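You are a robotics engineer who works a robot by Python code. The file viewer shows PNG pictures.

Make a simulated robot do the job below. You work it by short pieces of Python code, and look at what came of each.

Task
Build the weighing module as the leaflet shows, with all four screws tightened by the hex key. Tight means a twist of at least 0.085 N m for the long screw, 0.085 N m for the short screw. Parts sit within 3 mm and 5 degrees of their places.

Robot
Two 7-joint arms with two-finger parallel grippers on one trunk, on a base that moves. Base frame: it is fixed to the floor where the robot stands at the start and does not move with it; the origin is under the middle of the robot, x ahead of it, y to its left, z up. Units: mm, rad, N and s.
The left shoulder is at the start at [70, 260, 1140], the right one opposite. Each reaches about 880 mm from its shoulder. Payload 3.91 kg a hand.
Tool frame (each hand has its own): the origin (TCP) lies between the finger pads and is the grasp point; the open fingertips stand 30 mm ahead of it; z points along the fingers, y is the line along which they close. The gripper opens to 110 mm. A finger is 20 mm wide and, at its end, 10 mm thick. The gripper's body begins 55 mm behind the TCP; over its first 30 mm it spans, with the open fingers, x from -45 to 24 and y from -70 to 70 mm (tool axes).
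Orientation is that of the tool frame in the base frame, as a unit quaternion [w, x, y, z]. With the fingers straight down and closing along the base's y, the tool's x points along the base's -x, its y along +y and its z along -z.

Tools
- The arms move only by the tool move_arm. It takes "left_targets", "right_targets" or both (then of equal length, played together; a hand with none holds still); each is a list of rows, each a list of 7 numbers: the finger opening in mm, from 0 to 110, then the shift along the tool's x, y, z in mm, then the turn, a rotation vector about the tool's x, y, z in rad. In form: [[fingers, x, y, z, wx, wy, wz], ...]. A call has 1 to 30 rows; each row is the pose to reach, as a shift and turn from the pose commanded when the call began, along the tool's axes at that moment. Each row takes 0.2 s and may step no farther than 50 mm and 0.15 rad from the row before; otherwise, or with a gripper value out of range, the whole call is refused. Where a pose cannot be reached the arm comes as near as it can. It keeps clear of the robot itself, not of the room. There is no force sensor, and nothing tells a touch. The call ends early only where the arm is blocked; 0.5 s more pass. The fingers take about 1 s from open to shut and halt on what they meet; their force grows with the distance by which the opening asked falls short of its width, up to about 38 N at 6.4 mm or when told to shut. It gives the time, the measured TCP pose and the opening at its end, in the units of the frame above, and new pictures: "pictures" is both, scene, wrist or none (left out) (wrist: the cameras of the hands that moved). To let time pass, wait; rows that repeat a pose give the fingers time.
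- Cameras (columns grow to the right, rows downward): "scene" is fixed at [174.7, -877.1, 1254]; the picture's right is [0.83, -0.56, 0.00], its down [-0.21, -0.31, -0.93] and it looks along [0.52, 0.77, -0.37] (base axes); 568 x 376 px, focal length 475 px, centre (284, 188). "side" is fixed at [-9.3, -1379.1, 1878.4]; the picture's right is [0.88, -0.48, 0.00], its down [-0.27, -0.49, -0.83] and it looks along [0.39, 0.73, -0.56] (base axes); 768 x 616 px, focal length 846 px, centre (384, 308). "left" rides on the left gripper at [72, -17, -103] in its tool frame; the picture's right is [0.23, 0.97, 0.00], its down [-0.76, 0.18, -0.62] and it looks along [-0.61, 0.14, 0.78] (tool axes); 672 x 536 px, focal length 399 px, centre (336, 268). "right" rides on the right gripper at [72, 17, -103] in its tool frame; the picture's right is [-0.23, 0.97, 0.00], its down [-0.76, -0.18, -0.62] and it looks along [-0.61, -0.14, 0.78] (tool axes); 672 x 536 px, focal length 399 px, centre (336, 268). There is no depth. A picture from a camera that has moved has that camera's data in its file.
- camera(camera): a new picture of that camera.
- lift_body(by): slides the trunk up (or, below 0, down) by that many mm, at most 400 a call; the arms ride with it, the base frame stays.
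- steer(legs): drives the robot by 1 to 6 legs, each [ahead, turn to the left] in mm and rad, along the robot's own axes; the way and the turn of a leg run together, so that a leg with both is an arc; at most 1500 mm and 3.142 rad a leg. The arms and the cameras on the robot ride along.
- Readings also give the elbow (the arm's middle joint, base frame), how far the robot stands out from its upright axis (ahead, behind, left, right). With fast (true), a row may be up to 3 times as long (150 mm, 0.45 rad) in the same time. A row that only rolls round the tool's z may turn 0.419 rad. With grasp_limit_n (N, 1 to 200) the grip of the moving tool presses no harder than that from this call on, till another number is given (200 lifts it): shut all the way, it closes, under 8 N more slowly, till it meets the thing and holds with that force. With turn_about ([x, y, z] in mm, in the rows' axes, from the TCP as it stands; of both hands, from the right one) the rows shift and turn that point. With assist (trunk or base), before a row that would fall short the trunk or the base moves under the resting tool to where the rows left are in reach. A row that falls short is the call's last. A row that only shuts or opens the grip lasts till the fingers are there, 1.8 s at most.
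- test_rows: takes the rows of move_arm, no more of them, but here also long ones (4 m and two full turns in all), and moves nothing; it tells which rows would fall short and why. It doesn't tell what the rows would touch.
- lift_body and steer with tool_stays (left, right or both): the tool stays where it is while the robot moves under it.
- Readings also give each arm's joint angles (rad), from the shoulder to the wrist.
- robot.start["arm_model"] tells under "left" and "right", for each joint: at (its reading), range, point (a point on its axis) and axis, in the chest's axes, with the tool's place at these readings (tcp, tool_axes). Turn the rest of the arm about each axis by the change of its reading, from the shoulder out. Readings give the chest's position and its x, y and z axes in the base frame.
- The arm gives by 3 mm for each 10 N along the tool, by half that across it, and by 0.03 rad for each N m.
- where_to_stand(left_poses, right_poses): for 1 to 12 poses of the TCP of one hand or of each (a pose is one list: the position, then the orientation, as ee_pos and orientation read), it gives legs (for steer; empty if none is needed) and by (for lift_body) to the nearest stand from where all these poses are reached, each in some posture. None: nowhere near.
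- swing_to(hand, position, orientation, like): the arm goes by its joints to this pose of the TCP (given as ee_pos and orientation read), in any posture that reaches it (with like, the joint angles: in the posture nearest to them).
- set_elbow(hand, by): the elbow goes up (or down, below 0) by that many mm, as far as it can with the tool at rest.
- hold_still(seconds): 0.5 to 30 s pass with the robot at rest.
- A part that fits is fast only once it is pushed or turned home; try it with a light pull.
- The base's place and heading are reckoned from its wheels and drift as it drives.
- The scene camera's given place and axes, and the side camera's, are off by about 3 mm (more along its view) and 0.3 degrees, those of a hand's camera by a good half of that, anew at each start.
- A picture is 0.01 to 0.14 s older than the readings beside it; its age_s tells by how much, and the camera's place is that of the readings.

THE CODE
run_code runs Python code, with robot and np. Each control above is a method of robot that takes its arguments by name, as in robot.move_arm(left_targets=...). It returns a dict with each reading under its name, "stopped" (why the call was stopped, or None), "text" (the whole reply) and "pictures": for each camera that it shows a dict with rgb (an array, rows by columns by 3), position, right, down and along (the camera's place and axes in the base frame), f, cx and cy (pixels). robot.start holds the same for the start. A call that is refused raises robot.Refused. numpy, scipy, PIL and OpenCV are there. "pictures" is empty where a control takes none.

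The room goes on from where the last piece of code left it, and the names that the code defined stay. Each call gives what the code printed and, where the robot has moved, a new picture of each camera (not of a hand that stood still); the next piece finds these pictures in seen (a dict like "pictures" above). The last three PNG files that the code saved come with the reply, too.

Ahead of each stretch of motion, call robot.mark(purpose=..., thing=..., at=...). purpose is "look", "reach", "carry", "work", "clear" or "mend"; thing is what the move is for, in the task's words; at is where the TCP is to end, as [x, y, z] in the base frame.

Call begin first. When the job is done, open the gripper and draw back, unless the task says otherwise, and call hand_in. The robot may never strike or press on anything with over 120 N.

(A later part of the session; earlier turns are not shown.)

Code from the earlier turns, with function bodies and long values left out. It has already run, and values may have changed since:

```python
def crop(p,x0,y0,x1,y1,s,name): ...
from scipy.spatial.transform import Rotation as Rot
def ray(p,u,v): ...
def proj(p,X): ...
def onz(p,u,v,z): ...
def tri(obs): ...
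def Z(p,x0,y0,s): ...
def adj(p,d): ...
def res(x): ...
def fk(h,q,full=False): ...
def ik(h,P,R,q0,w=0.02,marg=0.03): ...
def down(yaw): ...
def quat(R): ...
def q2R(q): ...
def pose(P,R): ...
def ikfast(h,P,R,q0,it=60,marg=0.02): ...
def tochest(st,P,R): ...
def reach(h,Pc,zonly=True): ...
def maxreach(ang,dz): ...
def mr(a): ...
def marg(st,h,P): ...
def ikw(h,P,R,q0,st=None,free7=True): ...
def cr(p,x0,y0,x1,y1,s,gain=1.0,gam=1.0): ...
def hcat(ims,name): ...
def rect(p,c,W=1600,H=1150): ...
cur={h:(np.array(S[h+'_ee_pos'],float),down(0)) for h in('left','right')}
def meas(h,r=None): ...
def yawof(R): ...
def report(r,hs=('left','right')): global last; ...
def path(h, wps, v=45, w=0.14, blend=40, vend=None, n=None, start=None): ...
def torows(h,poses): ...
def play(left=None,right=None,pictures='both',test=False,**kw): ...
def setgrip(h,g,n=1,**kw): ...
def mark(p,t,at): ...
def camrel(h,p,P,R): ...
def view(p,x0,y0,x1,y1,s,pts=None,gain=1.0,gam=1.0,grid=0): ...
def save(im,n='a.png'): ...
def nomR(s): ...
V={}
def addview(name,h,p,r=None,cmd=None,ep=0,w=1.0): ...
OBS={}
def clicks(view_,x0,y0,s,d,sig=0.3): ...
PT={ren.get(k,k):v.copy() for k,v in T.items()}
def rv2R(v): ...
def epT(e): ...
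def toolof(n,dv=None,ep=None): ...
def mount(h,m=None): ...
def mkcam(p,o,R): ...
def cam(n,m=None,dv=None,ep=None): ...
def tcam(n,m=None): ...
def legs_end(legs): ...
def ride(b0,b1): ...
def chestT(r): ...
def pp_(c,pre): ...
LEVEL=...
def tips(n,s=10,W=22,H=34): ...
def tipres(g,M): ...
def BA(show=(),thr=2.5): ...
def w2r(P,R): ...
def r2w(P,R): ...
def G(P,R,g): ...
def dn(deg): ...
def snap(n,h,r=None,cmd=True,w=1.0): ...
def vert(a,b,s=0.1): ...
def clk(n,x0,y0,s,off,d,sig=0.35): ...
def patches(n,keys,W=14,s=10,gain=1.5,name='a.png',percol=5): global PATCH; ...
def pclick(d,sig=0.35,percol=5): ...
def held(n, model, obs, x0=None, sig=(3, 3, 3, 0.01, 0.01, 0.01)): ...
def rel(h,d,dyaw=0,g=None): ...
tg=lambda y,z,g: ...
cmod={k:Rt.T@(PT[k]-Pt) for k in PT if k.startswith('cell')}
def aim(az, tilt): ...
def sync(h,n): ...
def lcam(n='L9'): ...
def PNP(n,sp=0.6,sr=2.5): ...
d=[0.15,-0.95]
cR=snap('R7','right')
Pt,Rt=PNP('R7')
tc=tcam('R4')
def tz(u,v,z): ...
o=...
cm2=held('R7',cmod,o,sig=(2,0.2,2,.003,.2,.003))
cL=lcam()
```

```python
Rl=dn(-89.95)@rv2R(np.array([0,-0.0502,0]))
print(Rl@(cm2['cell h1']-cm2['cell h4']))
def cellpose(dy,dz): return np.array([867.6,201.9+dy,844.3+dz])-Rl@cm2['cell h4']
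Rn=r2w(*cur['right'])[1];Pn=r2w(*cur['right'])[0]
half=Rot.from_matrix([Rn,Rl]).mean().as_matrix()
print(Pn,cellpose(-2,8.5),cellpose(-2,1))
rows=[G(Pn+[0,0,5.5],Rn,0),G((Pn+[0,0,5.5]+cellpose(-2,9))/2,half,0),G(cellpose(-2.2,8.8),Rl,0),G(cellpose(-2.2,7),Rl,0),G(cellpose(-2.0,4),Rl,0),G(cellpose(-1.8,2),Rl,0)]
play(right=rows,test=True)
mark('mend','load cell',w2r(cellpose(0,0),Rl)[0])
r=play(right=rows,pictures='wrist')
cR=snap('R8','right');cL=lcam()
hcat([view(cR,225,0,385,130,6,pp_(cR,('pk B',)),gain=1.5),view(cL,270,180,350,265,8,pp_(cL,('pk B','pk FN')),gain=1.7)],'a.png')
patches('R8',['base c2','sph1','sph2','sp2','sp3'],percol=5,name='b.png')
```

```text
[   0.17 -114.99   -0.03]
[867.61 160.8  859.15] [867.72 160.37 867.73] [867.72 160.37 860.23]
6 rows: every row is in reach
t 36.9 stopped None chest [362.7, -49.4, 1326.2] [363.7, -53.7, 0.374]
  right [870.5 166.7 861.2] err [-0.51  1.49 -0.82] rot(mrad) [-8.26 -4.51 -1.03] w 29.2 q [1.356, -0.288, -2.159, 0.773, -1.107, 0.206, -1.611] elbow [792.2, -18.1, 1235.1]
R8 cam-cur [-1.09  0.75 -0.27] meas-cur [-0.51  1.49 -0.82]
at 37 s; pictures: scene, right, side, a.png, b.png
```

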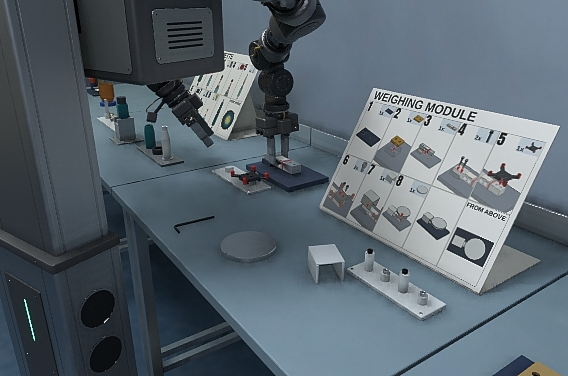

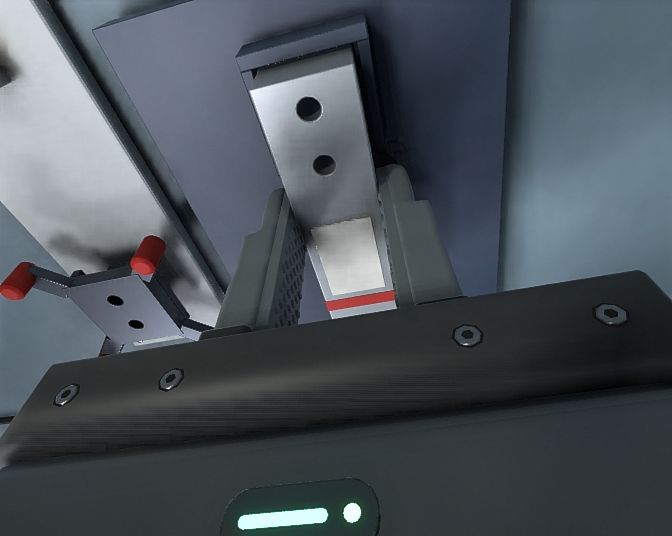

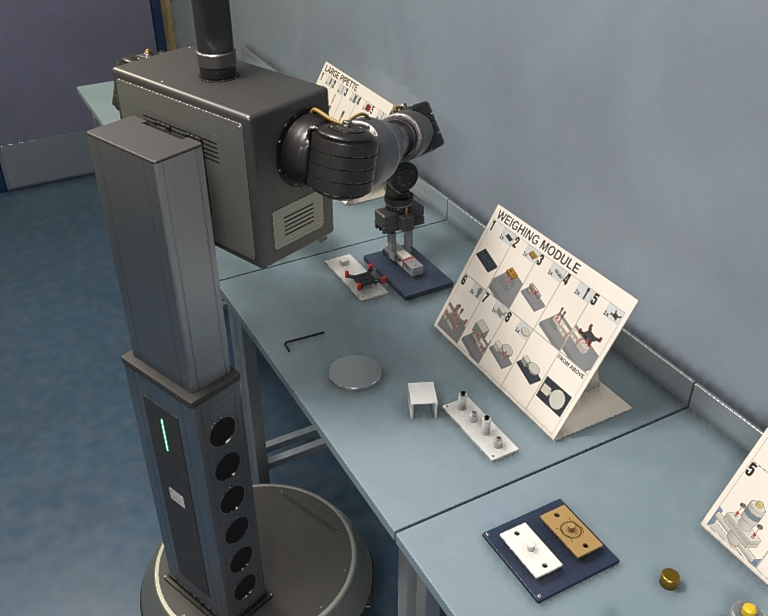

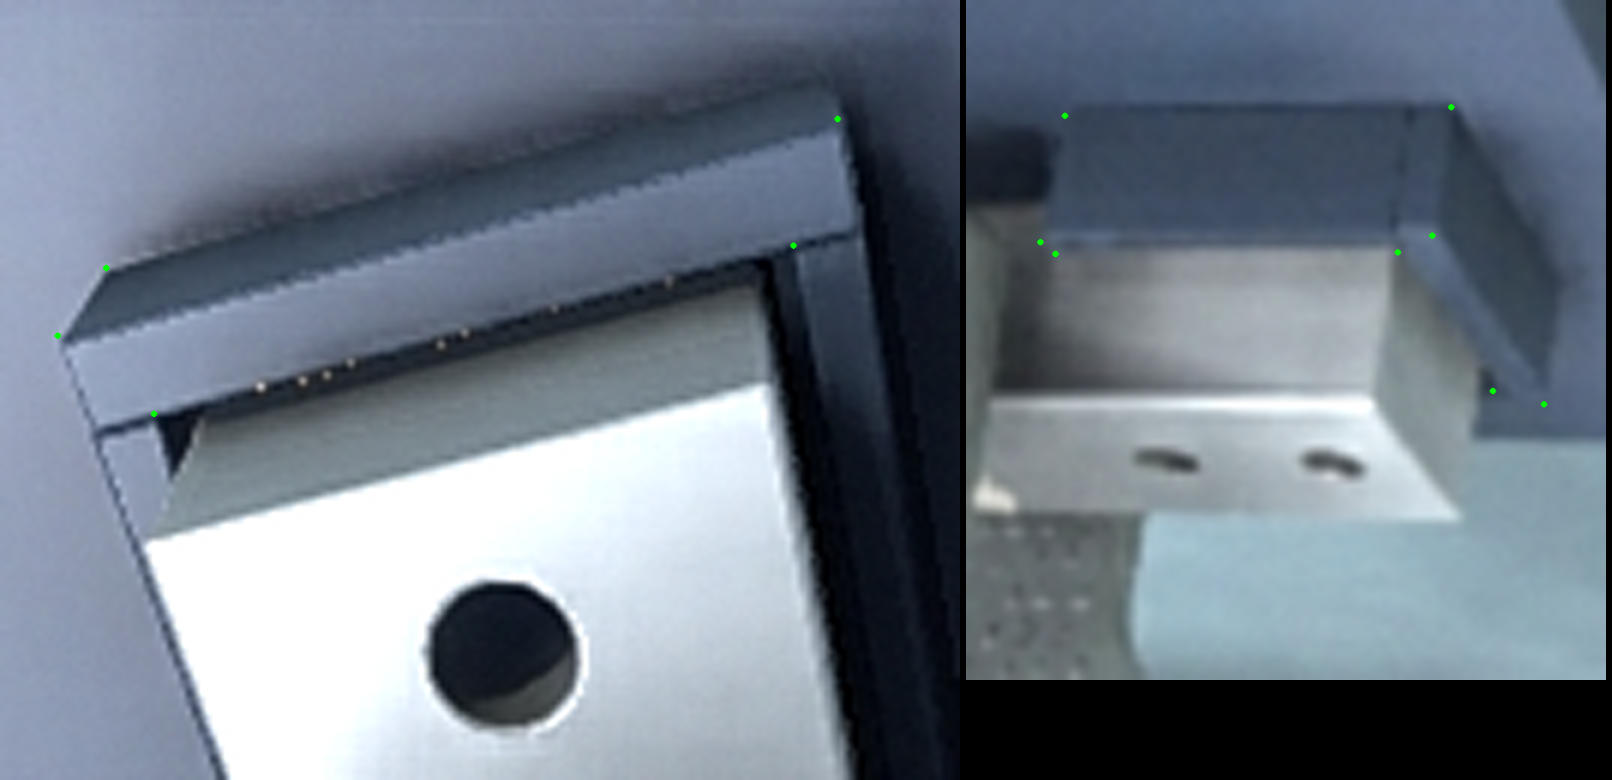

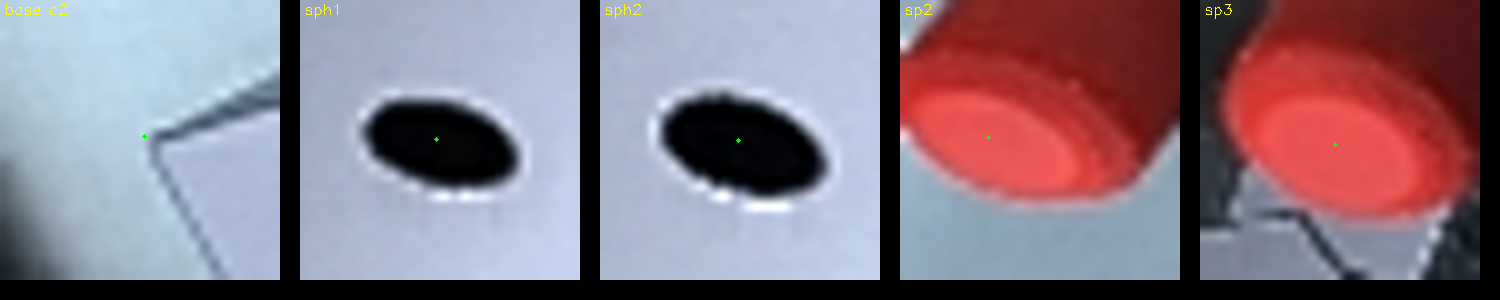

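```python
pclick({'base c2':(147,141),'sph1':(441,143),'sph2':(744,145),'sp2':(993,141),'sp3':(1340,147)},0.4,5)
clk('R8',225,0,6,0,{'pk BNlow':(108,269),'pk BNo':(60,340),'pk BNi':(157,420),'pk BFi':(796,249),'pk BFo':(840,122)})
Pt,Rt=PNP('R8',0.8,4)
for k in('cell h1','cell h4','c3low','c4low','cell c1 low'): print(k,Pt+Rt@cm2[k])
```

```text
R8 tool [867.08 161.49 860.72] yaw -89.98 tilt [  1.59 -57.54] | -cmd [-0.64  0.93 -0.51] [-7.37 -1.58 -0.51] maxres 1.2
cell h1 [867.12  85.93 846.31]
cell h4 [867.   200.92 845.5 ]
c3low [852.33 209.42 823.14]
c4low [881.83 209.39 823.31]
cell c1 low [881.17  76.31 823.88]
at 37 s; pictures: none, as the robot has not moved
```

```python
sync('right','R8')
P,R=cur['right'];R2_=Rot.from_rotvec([0.005,0.001,0]).as_matrix()@R
mark('carry','load cell',P+[0.5,1,-1.6])
r=play(right=[(P+[0.5,1.0,-0.5],R2_,0),(P+[0.5,1.05,-1.6],R2_,0)],pictures='wrist')
cR=snap('R9','right');cL=lcam()
hcat([view(cR,225,0,385,130,6,pp_(cR,('pk B',)),gain=1.5),view(cL,270,180,350,265,8,pp_(cL,('pk B','pk FN')),gain=1.7)],'a.png')
patches('R9',['base c2','sph1','sph2','sp2','sp3'],percol=5,name='b.png')
```

```text
t 37.5 stopped None chest [362.9, -49.9, 1326.2] [363.7, -53.7, 0.374]
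  right [871.8 167.6 859.2] err [ 0.94  0.42 -0.71] rot(mrad) [-0.24  4.67  0.67] w 29.2 q [1.351, -0.295, -2.164, 0.75, -1.1, 0.223, -1.623] elbow [794.5, -13.2, 1234.9]
R9 cam-cur [-0.25 -0.24  0.32] meas-cur [ 0.94  0.42 -0.71]
at 38 s; pictures: scene, side, a.png, b.png
```

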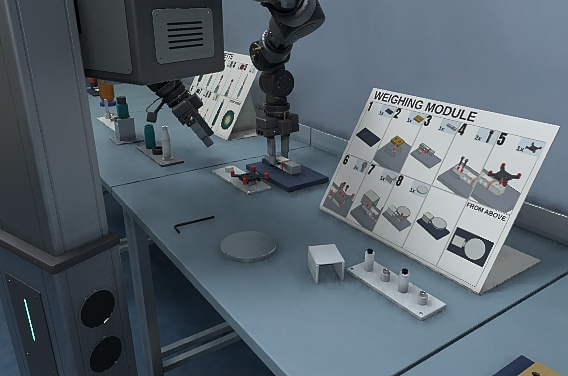

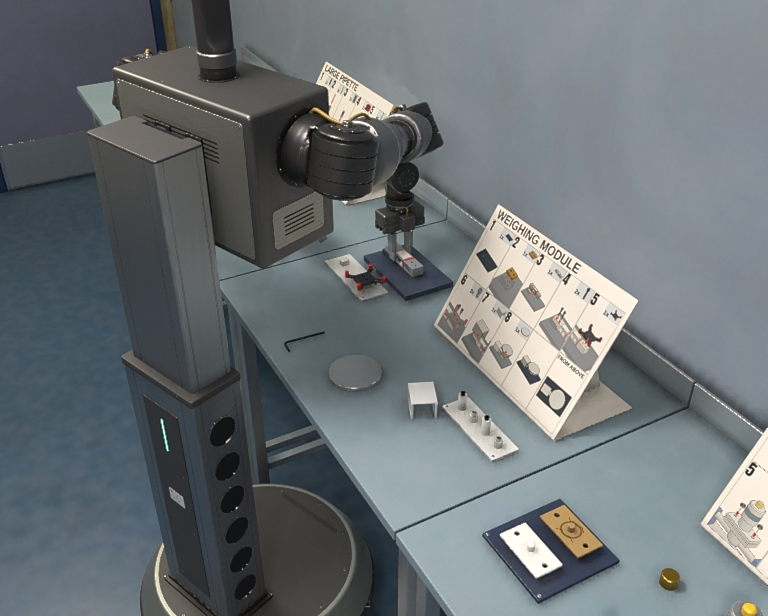

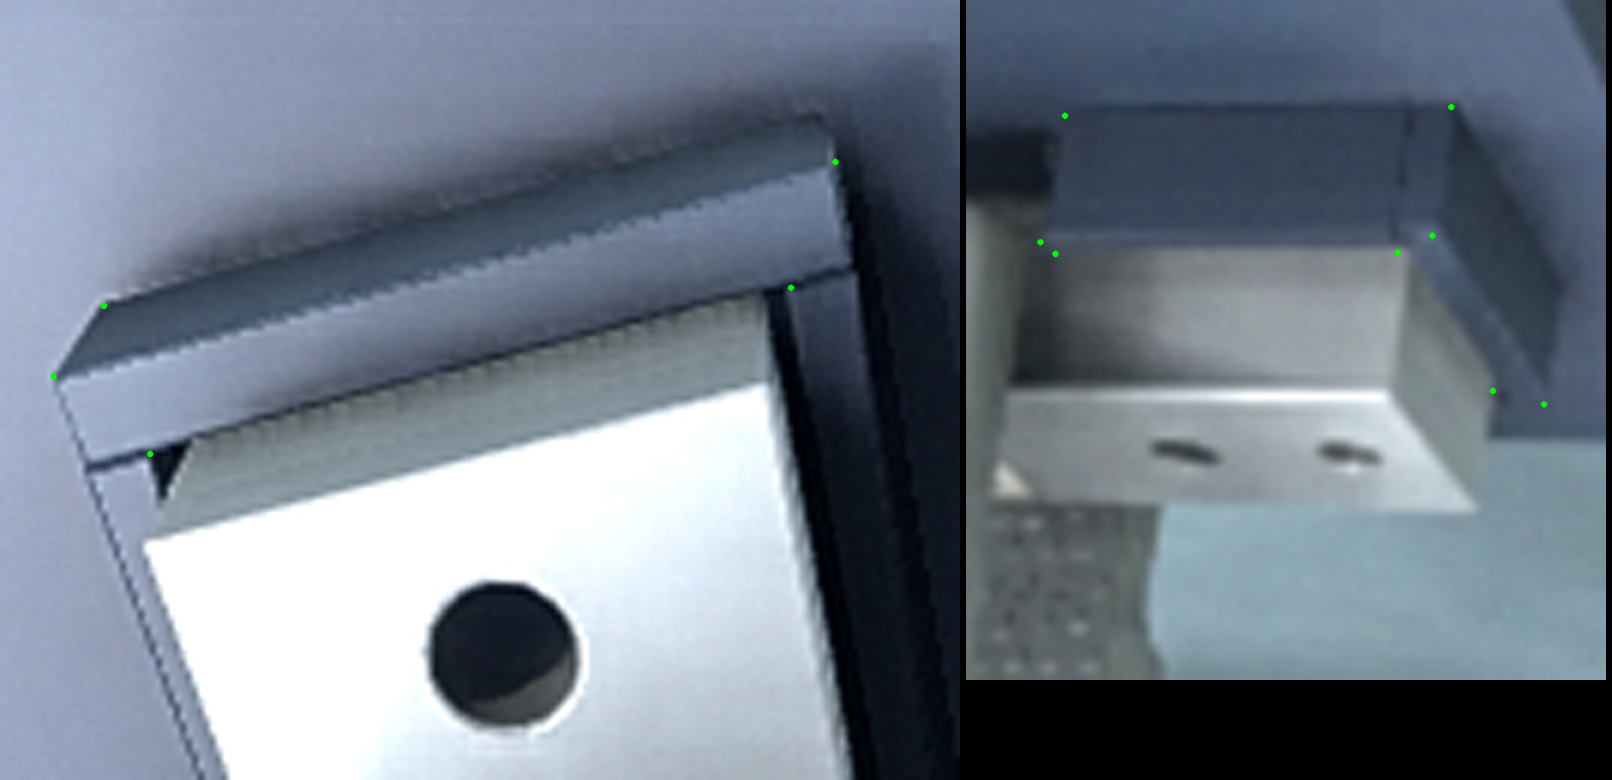

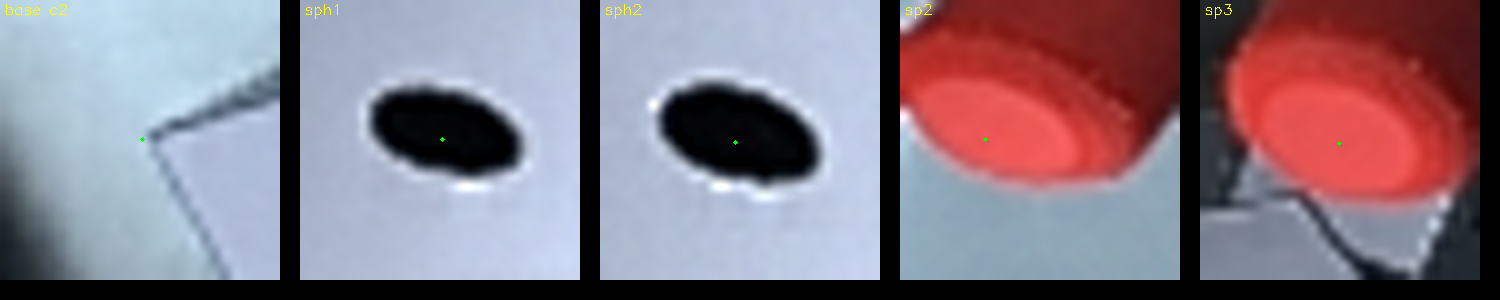

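```python
pclick({'base c2':(147,136),'sph1':(446,132),'sph2':(740,133),'sp2':(995,128),'sp3':(1341,136)},0.4,5)
clk('R9',225,0,6,0,{'pk BNlow':(104,305),'pk BNo':(53,378),'pk BNi':(150,455),'pk BFi':(791,286),'pk BFo':(836,161)})
Pt,Rt=PNP('R9',0.8,4)
for k in('cell h1','cell h3','cell h4','c3low','c4low','cell c1 low'): print(k,Pt+Rt@cm2[k])
```

```text
R9 tool [867.93 162.62 859.07] yaw -89.94 tilt [ -6.79 -54.41] | -cmd [ 0.35  0.08 -0.05] [-1.87  7.45  0.29] maxres 1.1
cell h1 [867.87  87.1  844.42]
cell h3 [867.74 184.11 844.05]
cell h4 [867.72 202.09 843.97]
c3low [852.86 210.66 821.76]
c4low [882.36 210.64 821.68]
cell c1 low [881.74  77.55 821.85]
at 38 s; pictures: none, as the robot has not moved
```

```python
sync('right','R9')
P,R=cur['right']
up=G([866,150,915],dn(-90),42)
mark('clear','load cell',up[0])
r=play(right=[(P,R,38),(P,R,42),(P+[0,0,8],R,42)]+path('right',[(up[0],up[1],42)],v=30,start=(P+[0,0,8],R))[:0]+[(P+[-0.5,-3,28],Rot.from_matrix([R,up[1]]).mean().as_matrix(),42),((P+[0,0,28])*0.25+0.75*up[0],up[1],42),up],pictures='wrist')
cR=snap('R10','right');cL=lcam()
save(view(cR,240,0,420,300,4.5,pp_(cR,('pk B',)),gain=1.2),'a.png')
save(view(cL,170,180,350,265,8,None,gain=1.7),'b.png')
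patches('R10',['base c2','base c1','sph1','sph2','sp2','sp3','sp1','base c4'],percol=4,name='c.png')
```

```text
t 39.6 stopped None chest [362.4, -49.2, 1326.2] [363.7, -53.7, 0.374]
  right [868.4 154.1 917. ] err [-1.   -0.5   1.21] rot(mrad) [ 3.8  -4.64  1.15] w 42.4 q [1.475, -0.126, -2.018, 1.121, -1.131, 0.093, -1.489] elbow [837.6, -62.9, 1277.0]
R10 cam-cur [-0.46 -0.41  0.71] meas-cur [-1.   -0.5   1.21]
at 40 s; pictures: scene, right, side, a.png, b.png, c.png
```

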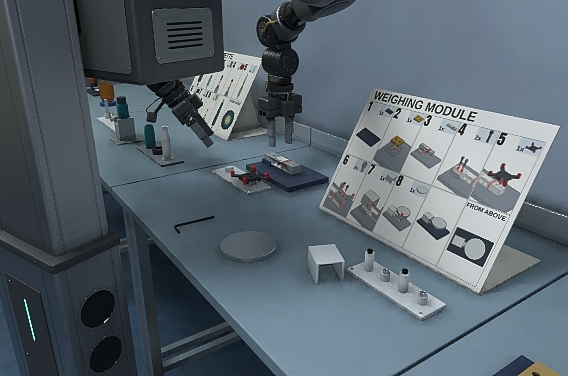

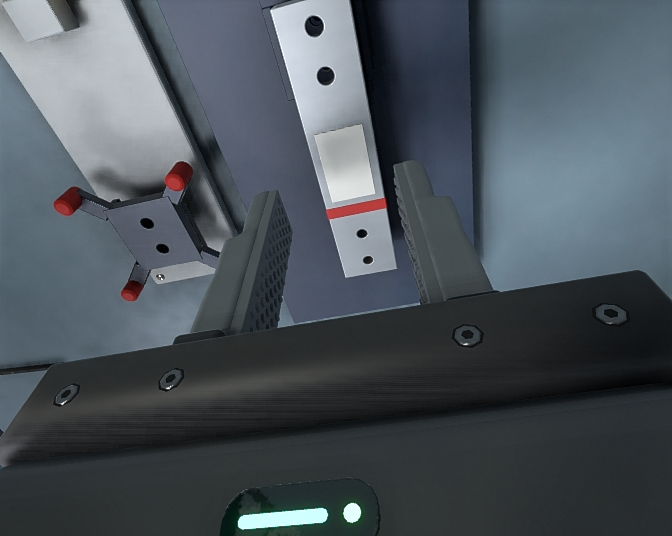

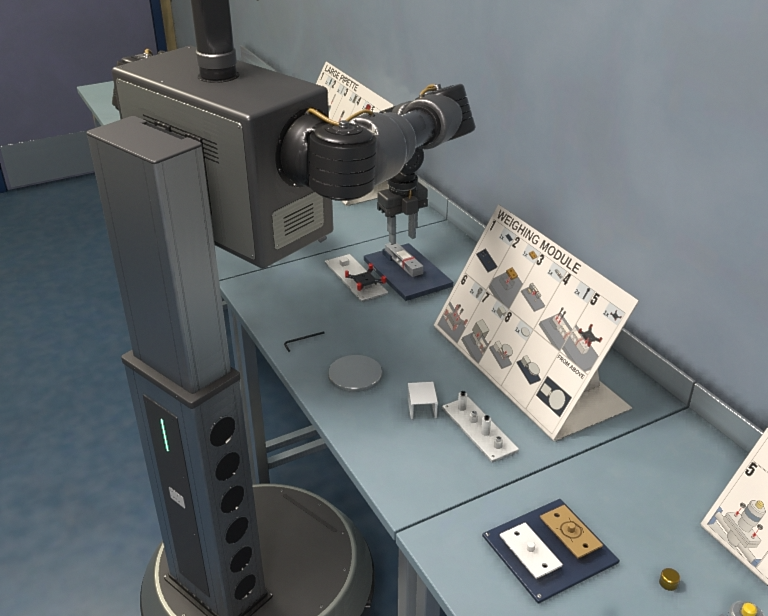

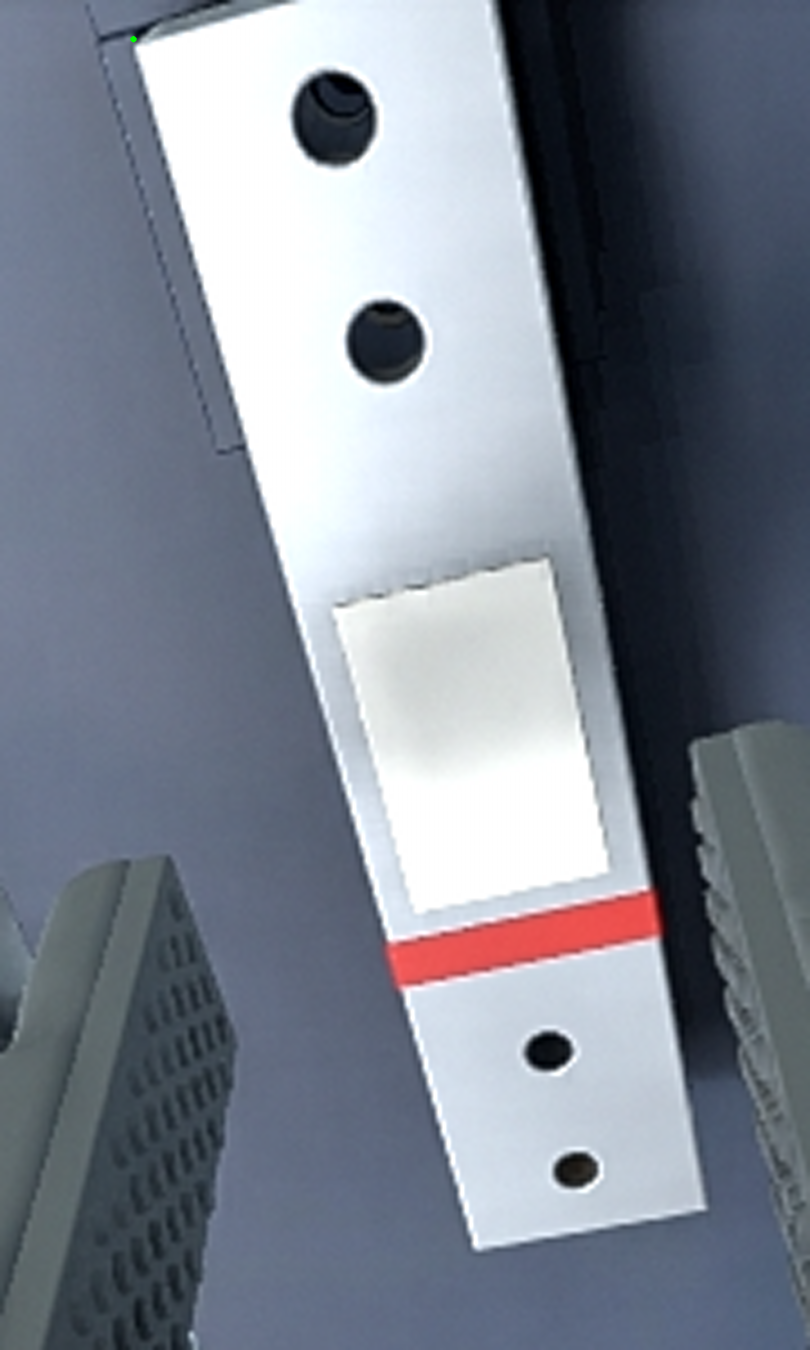

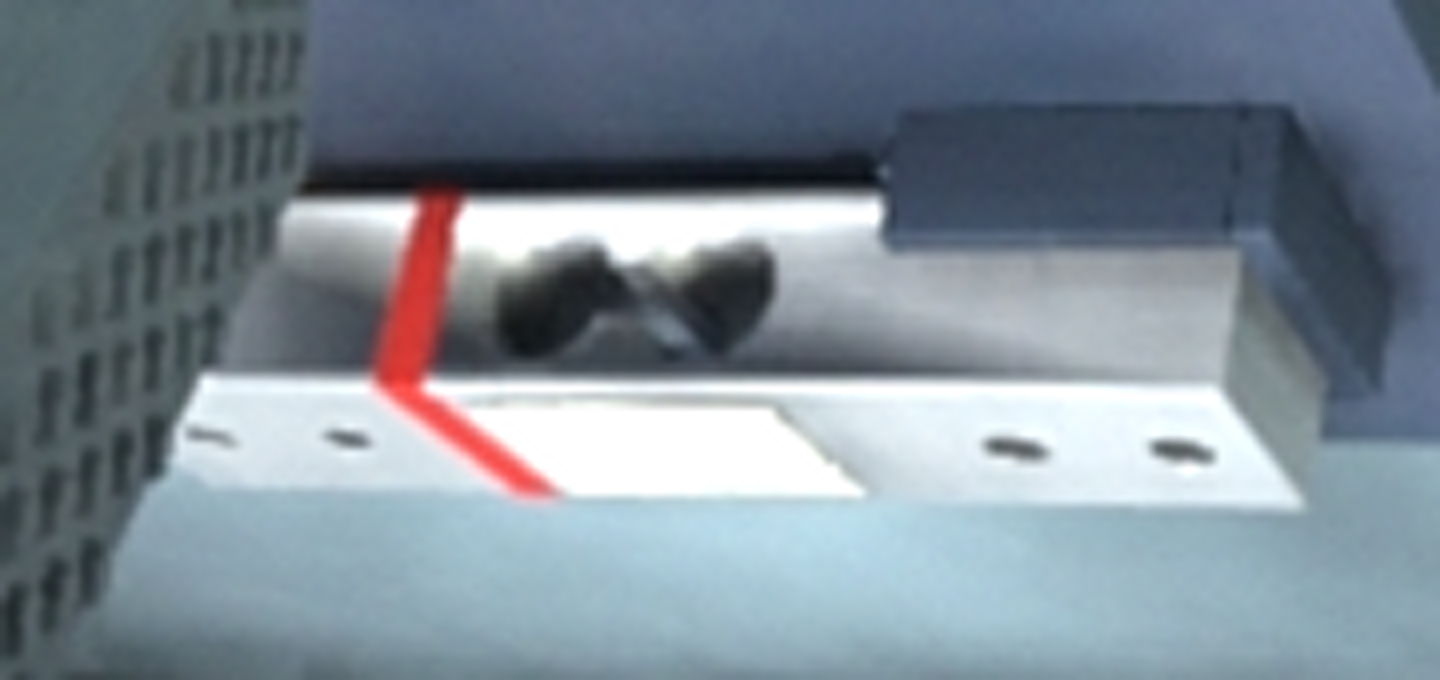

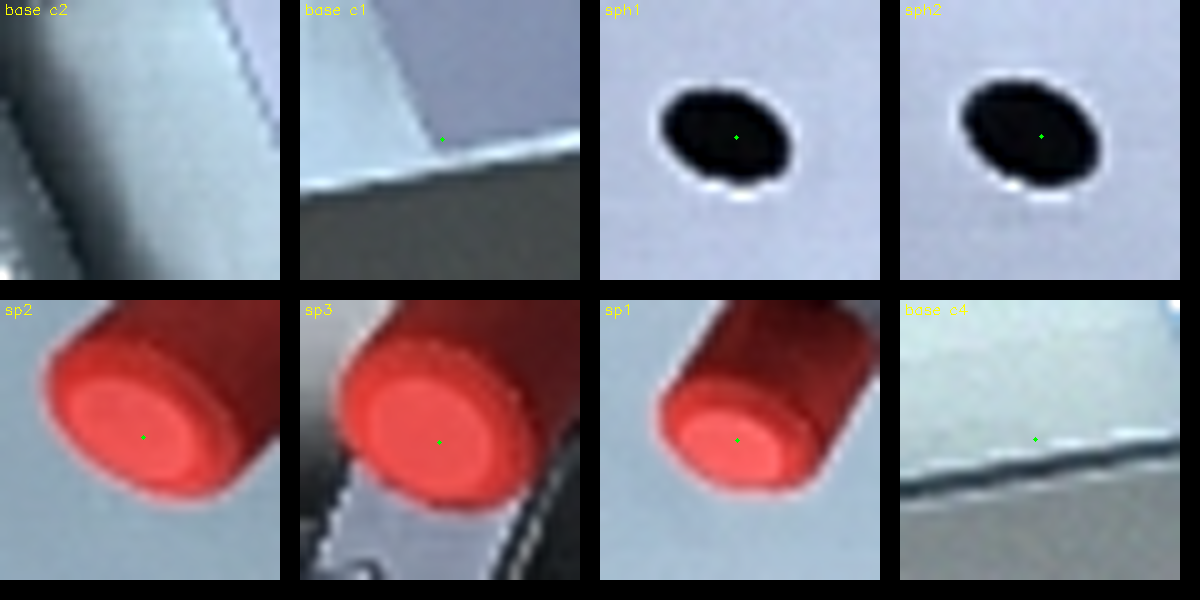

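```python
pclick({'base c1':(441,156),'sph1':(726,136),'sph2':(1031,133),'sp2':(134,431),'sp3':(434,430),'sp1':(730,445)},0.4,4)
clk('R10',240,0,4.5,0,{'C h4':(335,118),'C h3':(386,341),'C h2':(549,1051),'C h1':(576,1169),'C c2':(474,1250),'C c1':(707,1208),'C bN':(387,944),'C bF':(655,889),'pk FNo':(218,453),'C c3':(134,41)},0.35)
snap('L10','left')
clk('L10',170,180,8,0,{'C h4':(1182,451),'C h3':(1016,448),'C h2':(347,438),'C h1':(212,437),'C c3':(1220,385),'C c4':(1310,512),'C bN':(419,380),'C bF':(566,497),'pk BNlow':(1287,106),'pk BNo':(1268,234),'pk FNlow':(904,113),'pk FNo':(881,240),'pk BFo':(1377,398)},0.4)
for k in('h1','h2','h3','h4','c3','bN','bF'): PT['C '+k]=tri([(cam(n),*OBS[(n,'C '+k)][:2]) for n in('R10','L10')])[0]
for k,n in(('c1','R10'),('c2','R10'),('c4','L10')): PT['C '+k]=onz(cam(n),*OBS[(n,'C '+k)][:2],844)
LEVEL+=[(['C h1','C h2','C c1','C c2'],0.15),(['C h3','C h4','C c3','C c4'],0.15)]
patches('L10',['base c1','base c2','base c3','sph1','sph2','sp1','sp2','sp4'],percol=4,name='b.png')
Pl1=np.array([711.6,-359.3,870.9]);Rl1=dn(-90)
pp=path('right',[G([765,-60,935],Rl1,30),G(Pl1+[0,0,38],Rl1,26)],v=45,blend=120)
play(right=pp,test=True)
```

```text
L10 cam-cur [-0.41 -1.3   1.6 ] meas-cur [-0.12  0.88  0.39]
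14 rows: every row is in reach
at 40 s; pictures: scene, side, b.png
```

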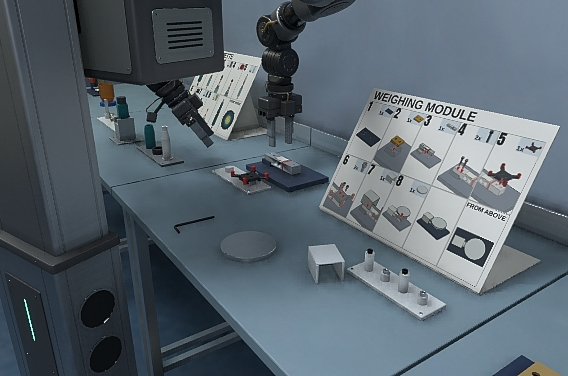

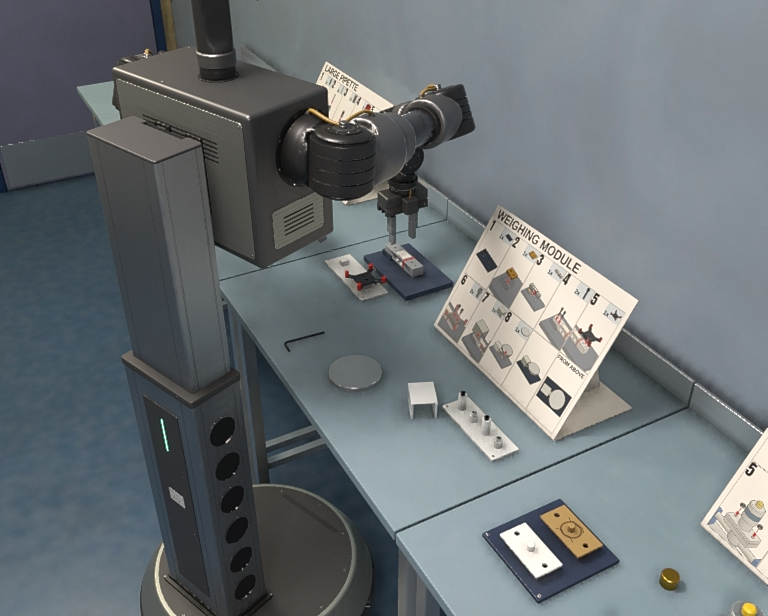

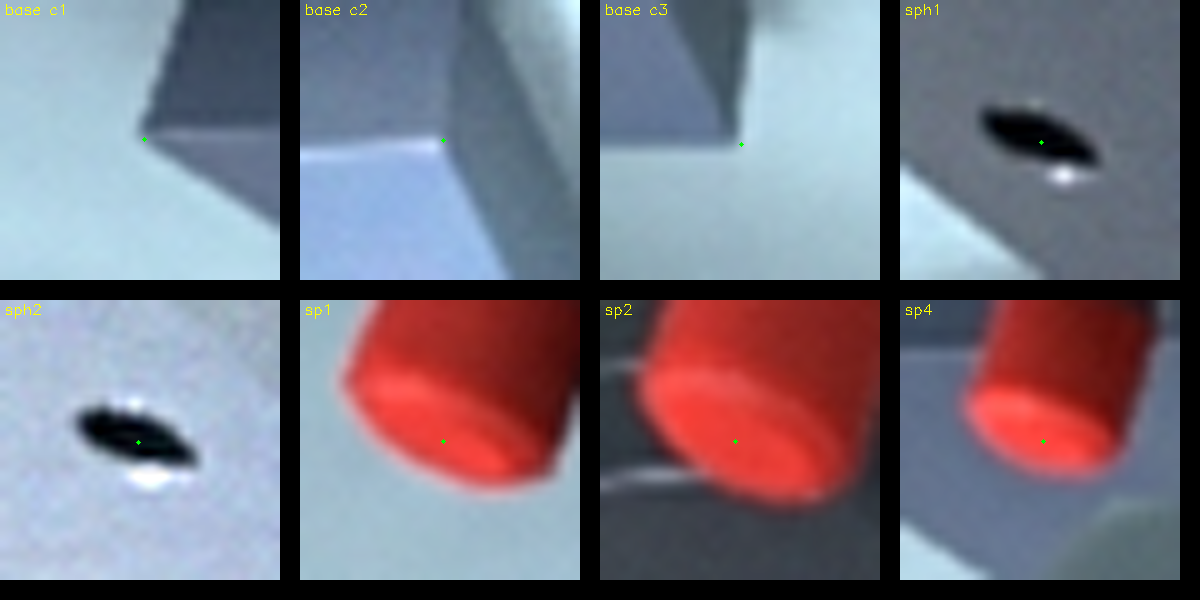

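```python
pclick({'base c1':(136,134),'base c2':(442,144),'base c3':(740,147),'sph1':(1040,137),'sph2':(137,437),'sp1':(442,443),'sp2':(738,448),'sp4':(1038,440)},0.4,4)
V['R7']['w']=0.4;V['R8']['w']=0.6;V['R9']['w']=0.6;V['R6']['w']=0.6
BA(('C ','pk h','long'))
sync('right','R10')
# the synced tilt is mostly static arm error: keep the mean of the synced and the commanded orientation
pp=path('right',[G([765,-60,935],Rl1,30),G(Pl1+[0,0,38],Rl1,26)],v=45,blend=120)
mark('reach','long screw',w2r(Pl1,Rl1)[0])
r=play(right=pp)
cR=snap('R11','right')
save(view(cR,250,100,420,340,6,pp_(cR,('long','short','rack','cover')),gain=1.3),'a.png')
```

```text
chi2 353 n 951 par 372
left [ 0.11  0.67  2.31 -1.69  1.95 -0.05] +- [0.23 0.18 0.34 1.06 0.98 0.82]
right [ 0.72 -1.04 -1.95 -0.65 -2.3  -1.59] +- [0.24 0.21 0.36 1.17 1.22 0.9 ]
ep 1 [-4.55 -3.81 -1.01 -0.3  -0.36 -7.18]
C bF [883.18 123.83 844.15] +- [0.54 0.63 0.69]
C bN [852.77 123.37 843.4 ] +- [0.52 0.59 0.65]
C c1 [882.77  77.83 843.78] +- [0.54 0.69 0.65]
C c2 [852.88  77.74 843.78] +- [0.53 0.66 0.65]
C c3 [852.94 211.2  843.58] +- [0.55 0.56 0.6 ]
C c4 [884.59 210.64 843.65] +- [1.26 0.77 0.62]
C h1 [867.9   87.65 843.8 ] +- [0.53 0.62 0.63]
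C h2 [867.84 105.33 843.77] +- [0.53 0.61 0.63]
C h3 [867.81 184.23 843.68] +- [0.54 0.57 0.61]
C h4 [867.81 202.15 843.7 ] +- [0.55 0.57 0.61]
long1 [ 711.26 -359.52  846.22] +- [0.54 0.52 0.75]
long2 [ 711.96 -439.34  846.22] +- [0.53 0.44 0.75]
pk h1 [867.5  183.94 816.05] +- [0.59 0.61 0.62]
pk h2 [867.45 201.98 816.14] +- [0.61 0.62 0.64]
t 42.8 stopped None chest [363.8, -49.2, 1325.5] [363.7, -53.7, 0.374]
  right [ 717.4 -356.1  908.9] err [-1.33 -0.35 -0.92] rot(mrad) [ 1.13 -4.6   4.13] w 26.9 q [1.332, 1.354, -2.162, 2.421, -0.986, -0.628, -1.89] elbow [749.9, -570.5, 1284.1]
R11 cam-cur [-0.85  0.47 -0.91] meas-cur [-1.33 -0.35 -0.92]
at 43 s; pictures: scene, right, side, a.png
```

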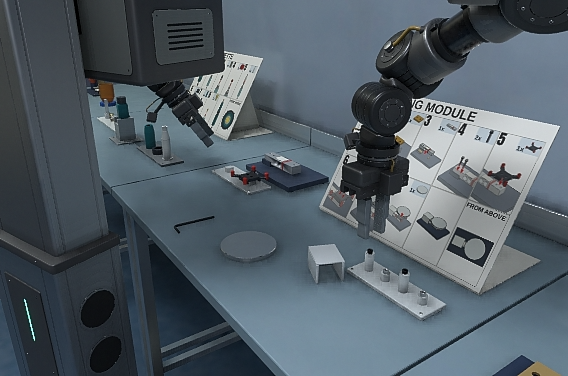

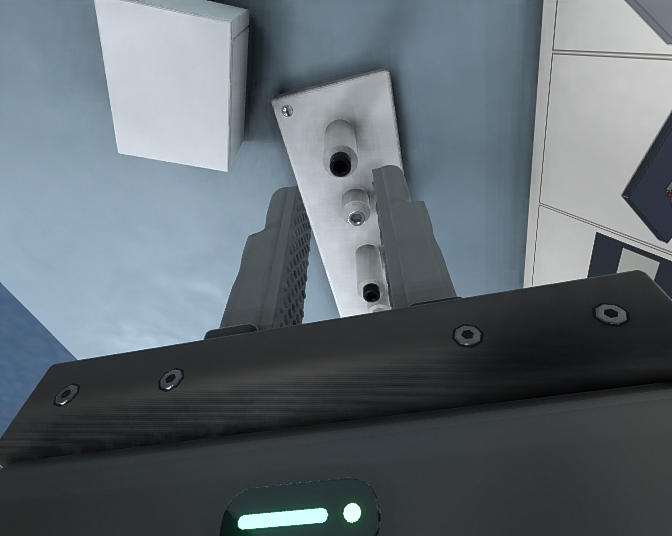

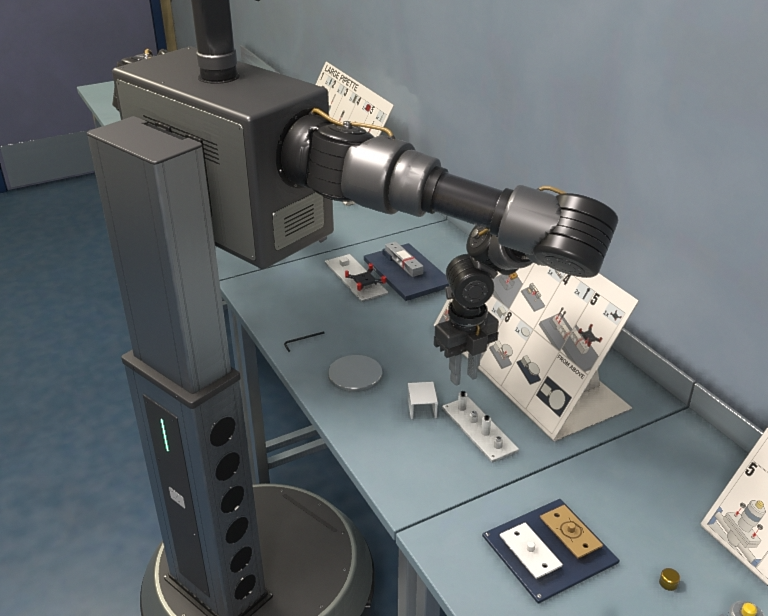

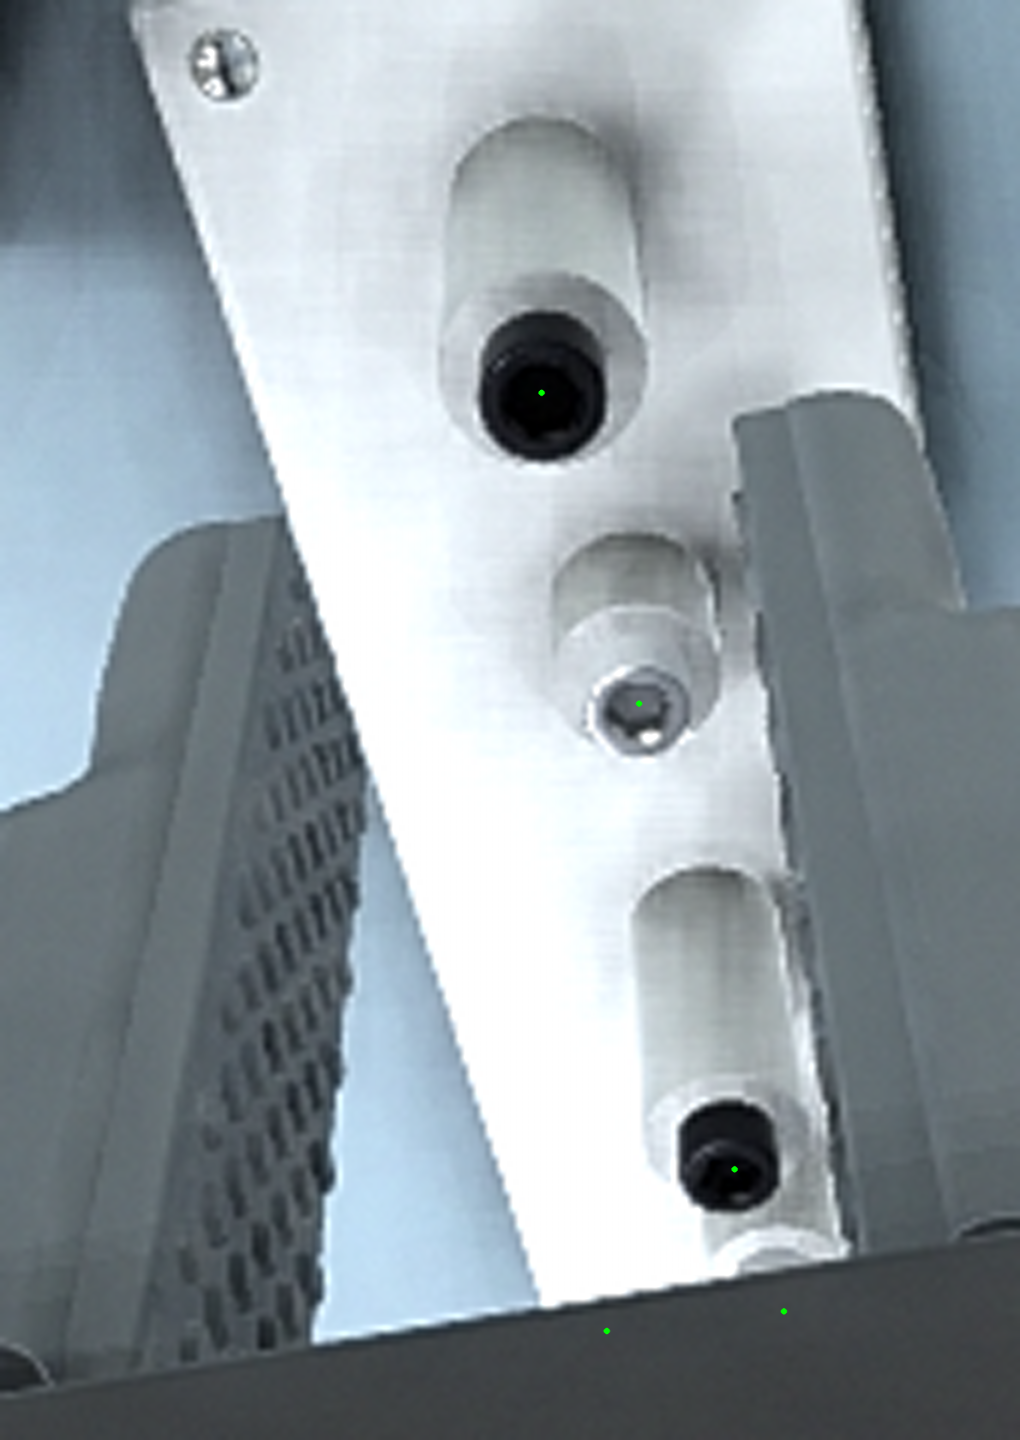

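```python
hcat([view(cR,322,145,360,183,16,None,gain=4,gam=0.7),view(cR,340,200,374,234,16,None,gain=1.1),view(cR,356,278,386,308,16,None,gain=4,gam=0.7)],'a.png')
patches('R11',['cover2','cover3','cover4'],percol=3,name='b.png')
```

```text
at 43 s; pictures: a.png, b.png
```

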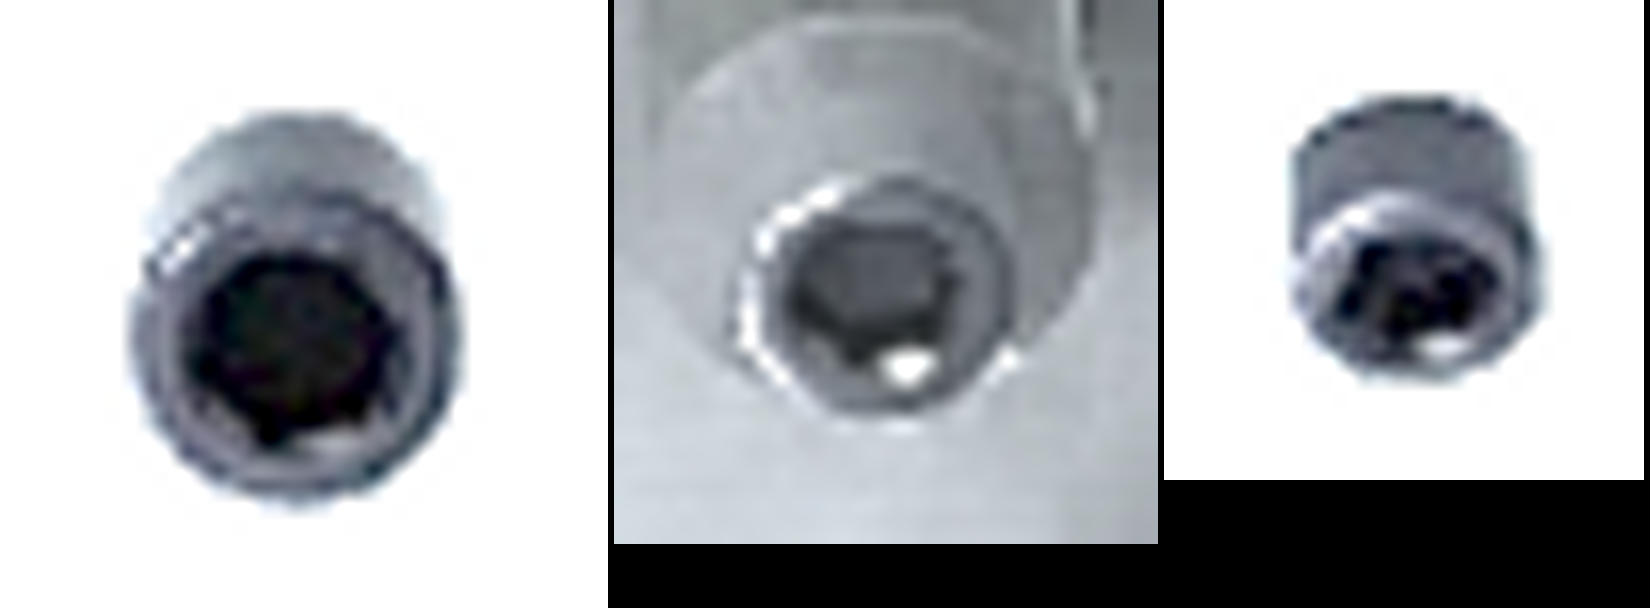

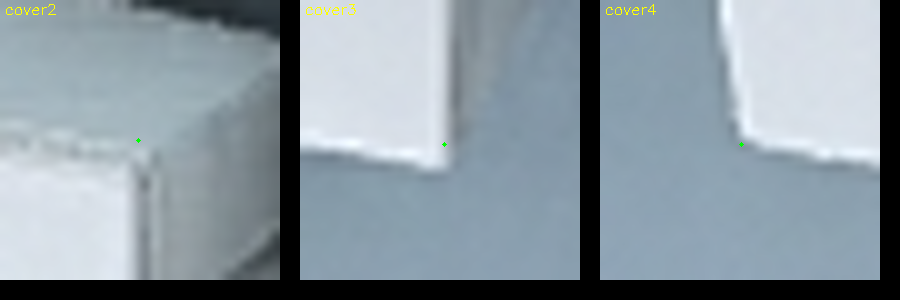

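```python
pclick({'cover2':(146,160),'cover3':(452,172),'cover4':(741,143)},0.6,3)
OBS[('R11','long1')]=(340.56,166.56,0.3);OBS[('R11','short1')]=(356.6,218.5,0.3);OBS[('R11','long2')]=(372.0,295.9,0.3)
clk('R11',250,100,6,0,{'rack h2':(225,65)});PT['rack h2']=onz(cR,*OBS[('R11','rack h2')][:2],806.5);LEVEL+=[(['rack hole','rack h2'],0.1)]
clicks('sc',285,230,7,{'rack h2':(470,270)},0.5);clicks('sd',375,365,8,{'rack h2':(576,329)},0.5)
BA(('long','short','cover'))
Pt,Rt=PNP('R11');sync('right','R11')
cR=cam('R11')
# head size: bottom rim seen at row 110/16, top centre known
for hh in (5,6,7): print(hh,(proj(cR,PT['long1']+[0,5,-hh])-[322,145])*16)
```

```text
chi2 360 n 977 par 381
left [ 0.13  0.64  2.28 -1.76  2.14 -0.18] +- [0.23 0.18 0.34 1.06 0.95 0.8 ]
right [ 0.77 -1.05 -1.98 -0.79 -2.17 -1.76] +- [0.24 0.21 0.36 1.15 1.18 0.88]
ep 1 [-4.51 -3.58 -1.05 -0.22 -0.32 -6.97]
cover1 [ 638.16 -277.62  838.73] +- [0.43 0.48 0.61]
cover2 [ 683.47 -297.14  838.82] +- [0.42 0.41 0.6 ]
cover3 [ 658.74 -353.35  839.03] +- [0.41 0.39 0.6 ]
cover4 [ 613.37 -334.19  838.67] +- [0.36 0.38 0.58]
cover4low [ 615.15 -333.57  799.28] +- [0.57 0.5  0.84]
long1 [ 711.3  -359.55  846.33] +- [0.41 0.37 0.58]
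long2 [ 711.82 -439.44  846.36] +- [0.43 0.37 0.58]
short1 [ 711.53 -399.19  827.07] +- [0.42 0.37 0.61]
short2 [ 711.93 -479.32  827.04] +- [0.46 0.37 0.62]
R11 tool [ 710.9  -358.84  908.19] yaw -89.82 tilt [2.77 0.69] | -cmd [-0.82  0.24 -0.64] [ 0.6  -2.81  2.89] maxres 1.1
5 [256.13 105.81]
6 [256.    91.76]
7 [255.87  77.82]
at 43 s; pictures: none, as the robot has not moved
```

```python
Pl1=np.array([711.3,-359.55,871.6])
mark('reach','long screw',w2r(Pl1,Rl1)[0])
r=play(right=path('right',[G(Pl1+[0,0,14],Rl1,20),G(Pl1,Rl1,20)],v=16,blend=5),pictures='wrist')
cR=snap('R12','right')
save(view(cR,250,130,420,330,6,pp_(cR,('long','short','rack','cover')),gain=1.6),'a.png')
```

```text
t 44.0 stopped None chest [363.7, -49.1, 1325.5] [363.7, -53.7, 0.374]
  right [ 718.8 -355.6  872.7] err [0.5  0.6  0.12] rot(mrad) [ 1.21 -4.56  4.34] w 19.9 q [1.215, 1.311, -2.168, 2.314, -0.831, -0.661, -2.007] elbow [753.1, -560.8, 1266.0]
R12 cam-cur [ 0.99 -0.52  1.03] meas-cur [0.5  0.6  0.12]
at 44 s; pictures: scene, right, side, a.png
```

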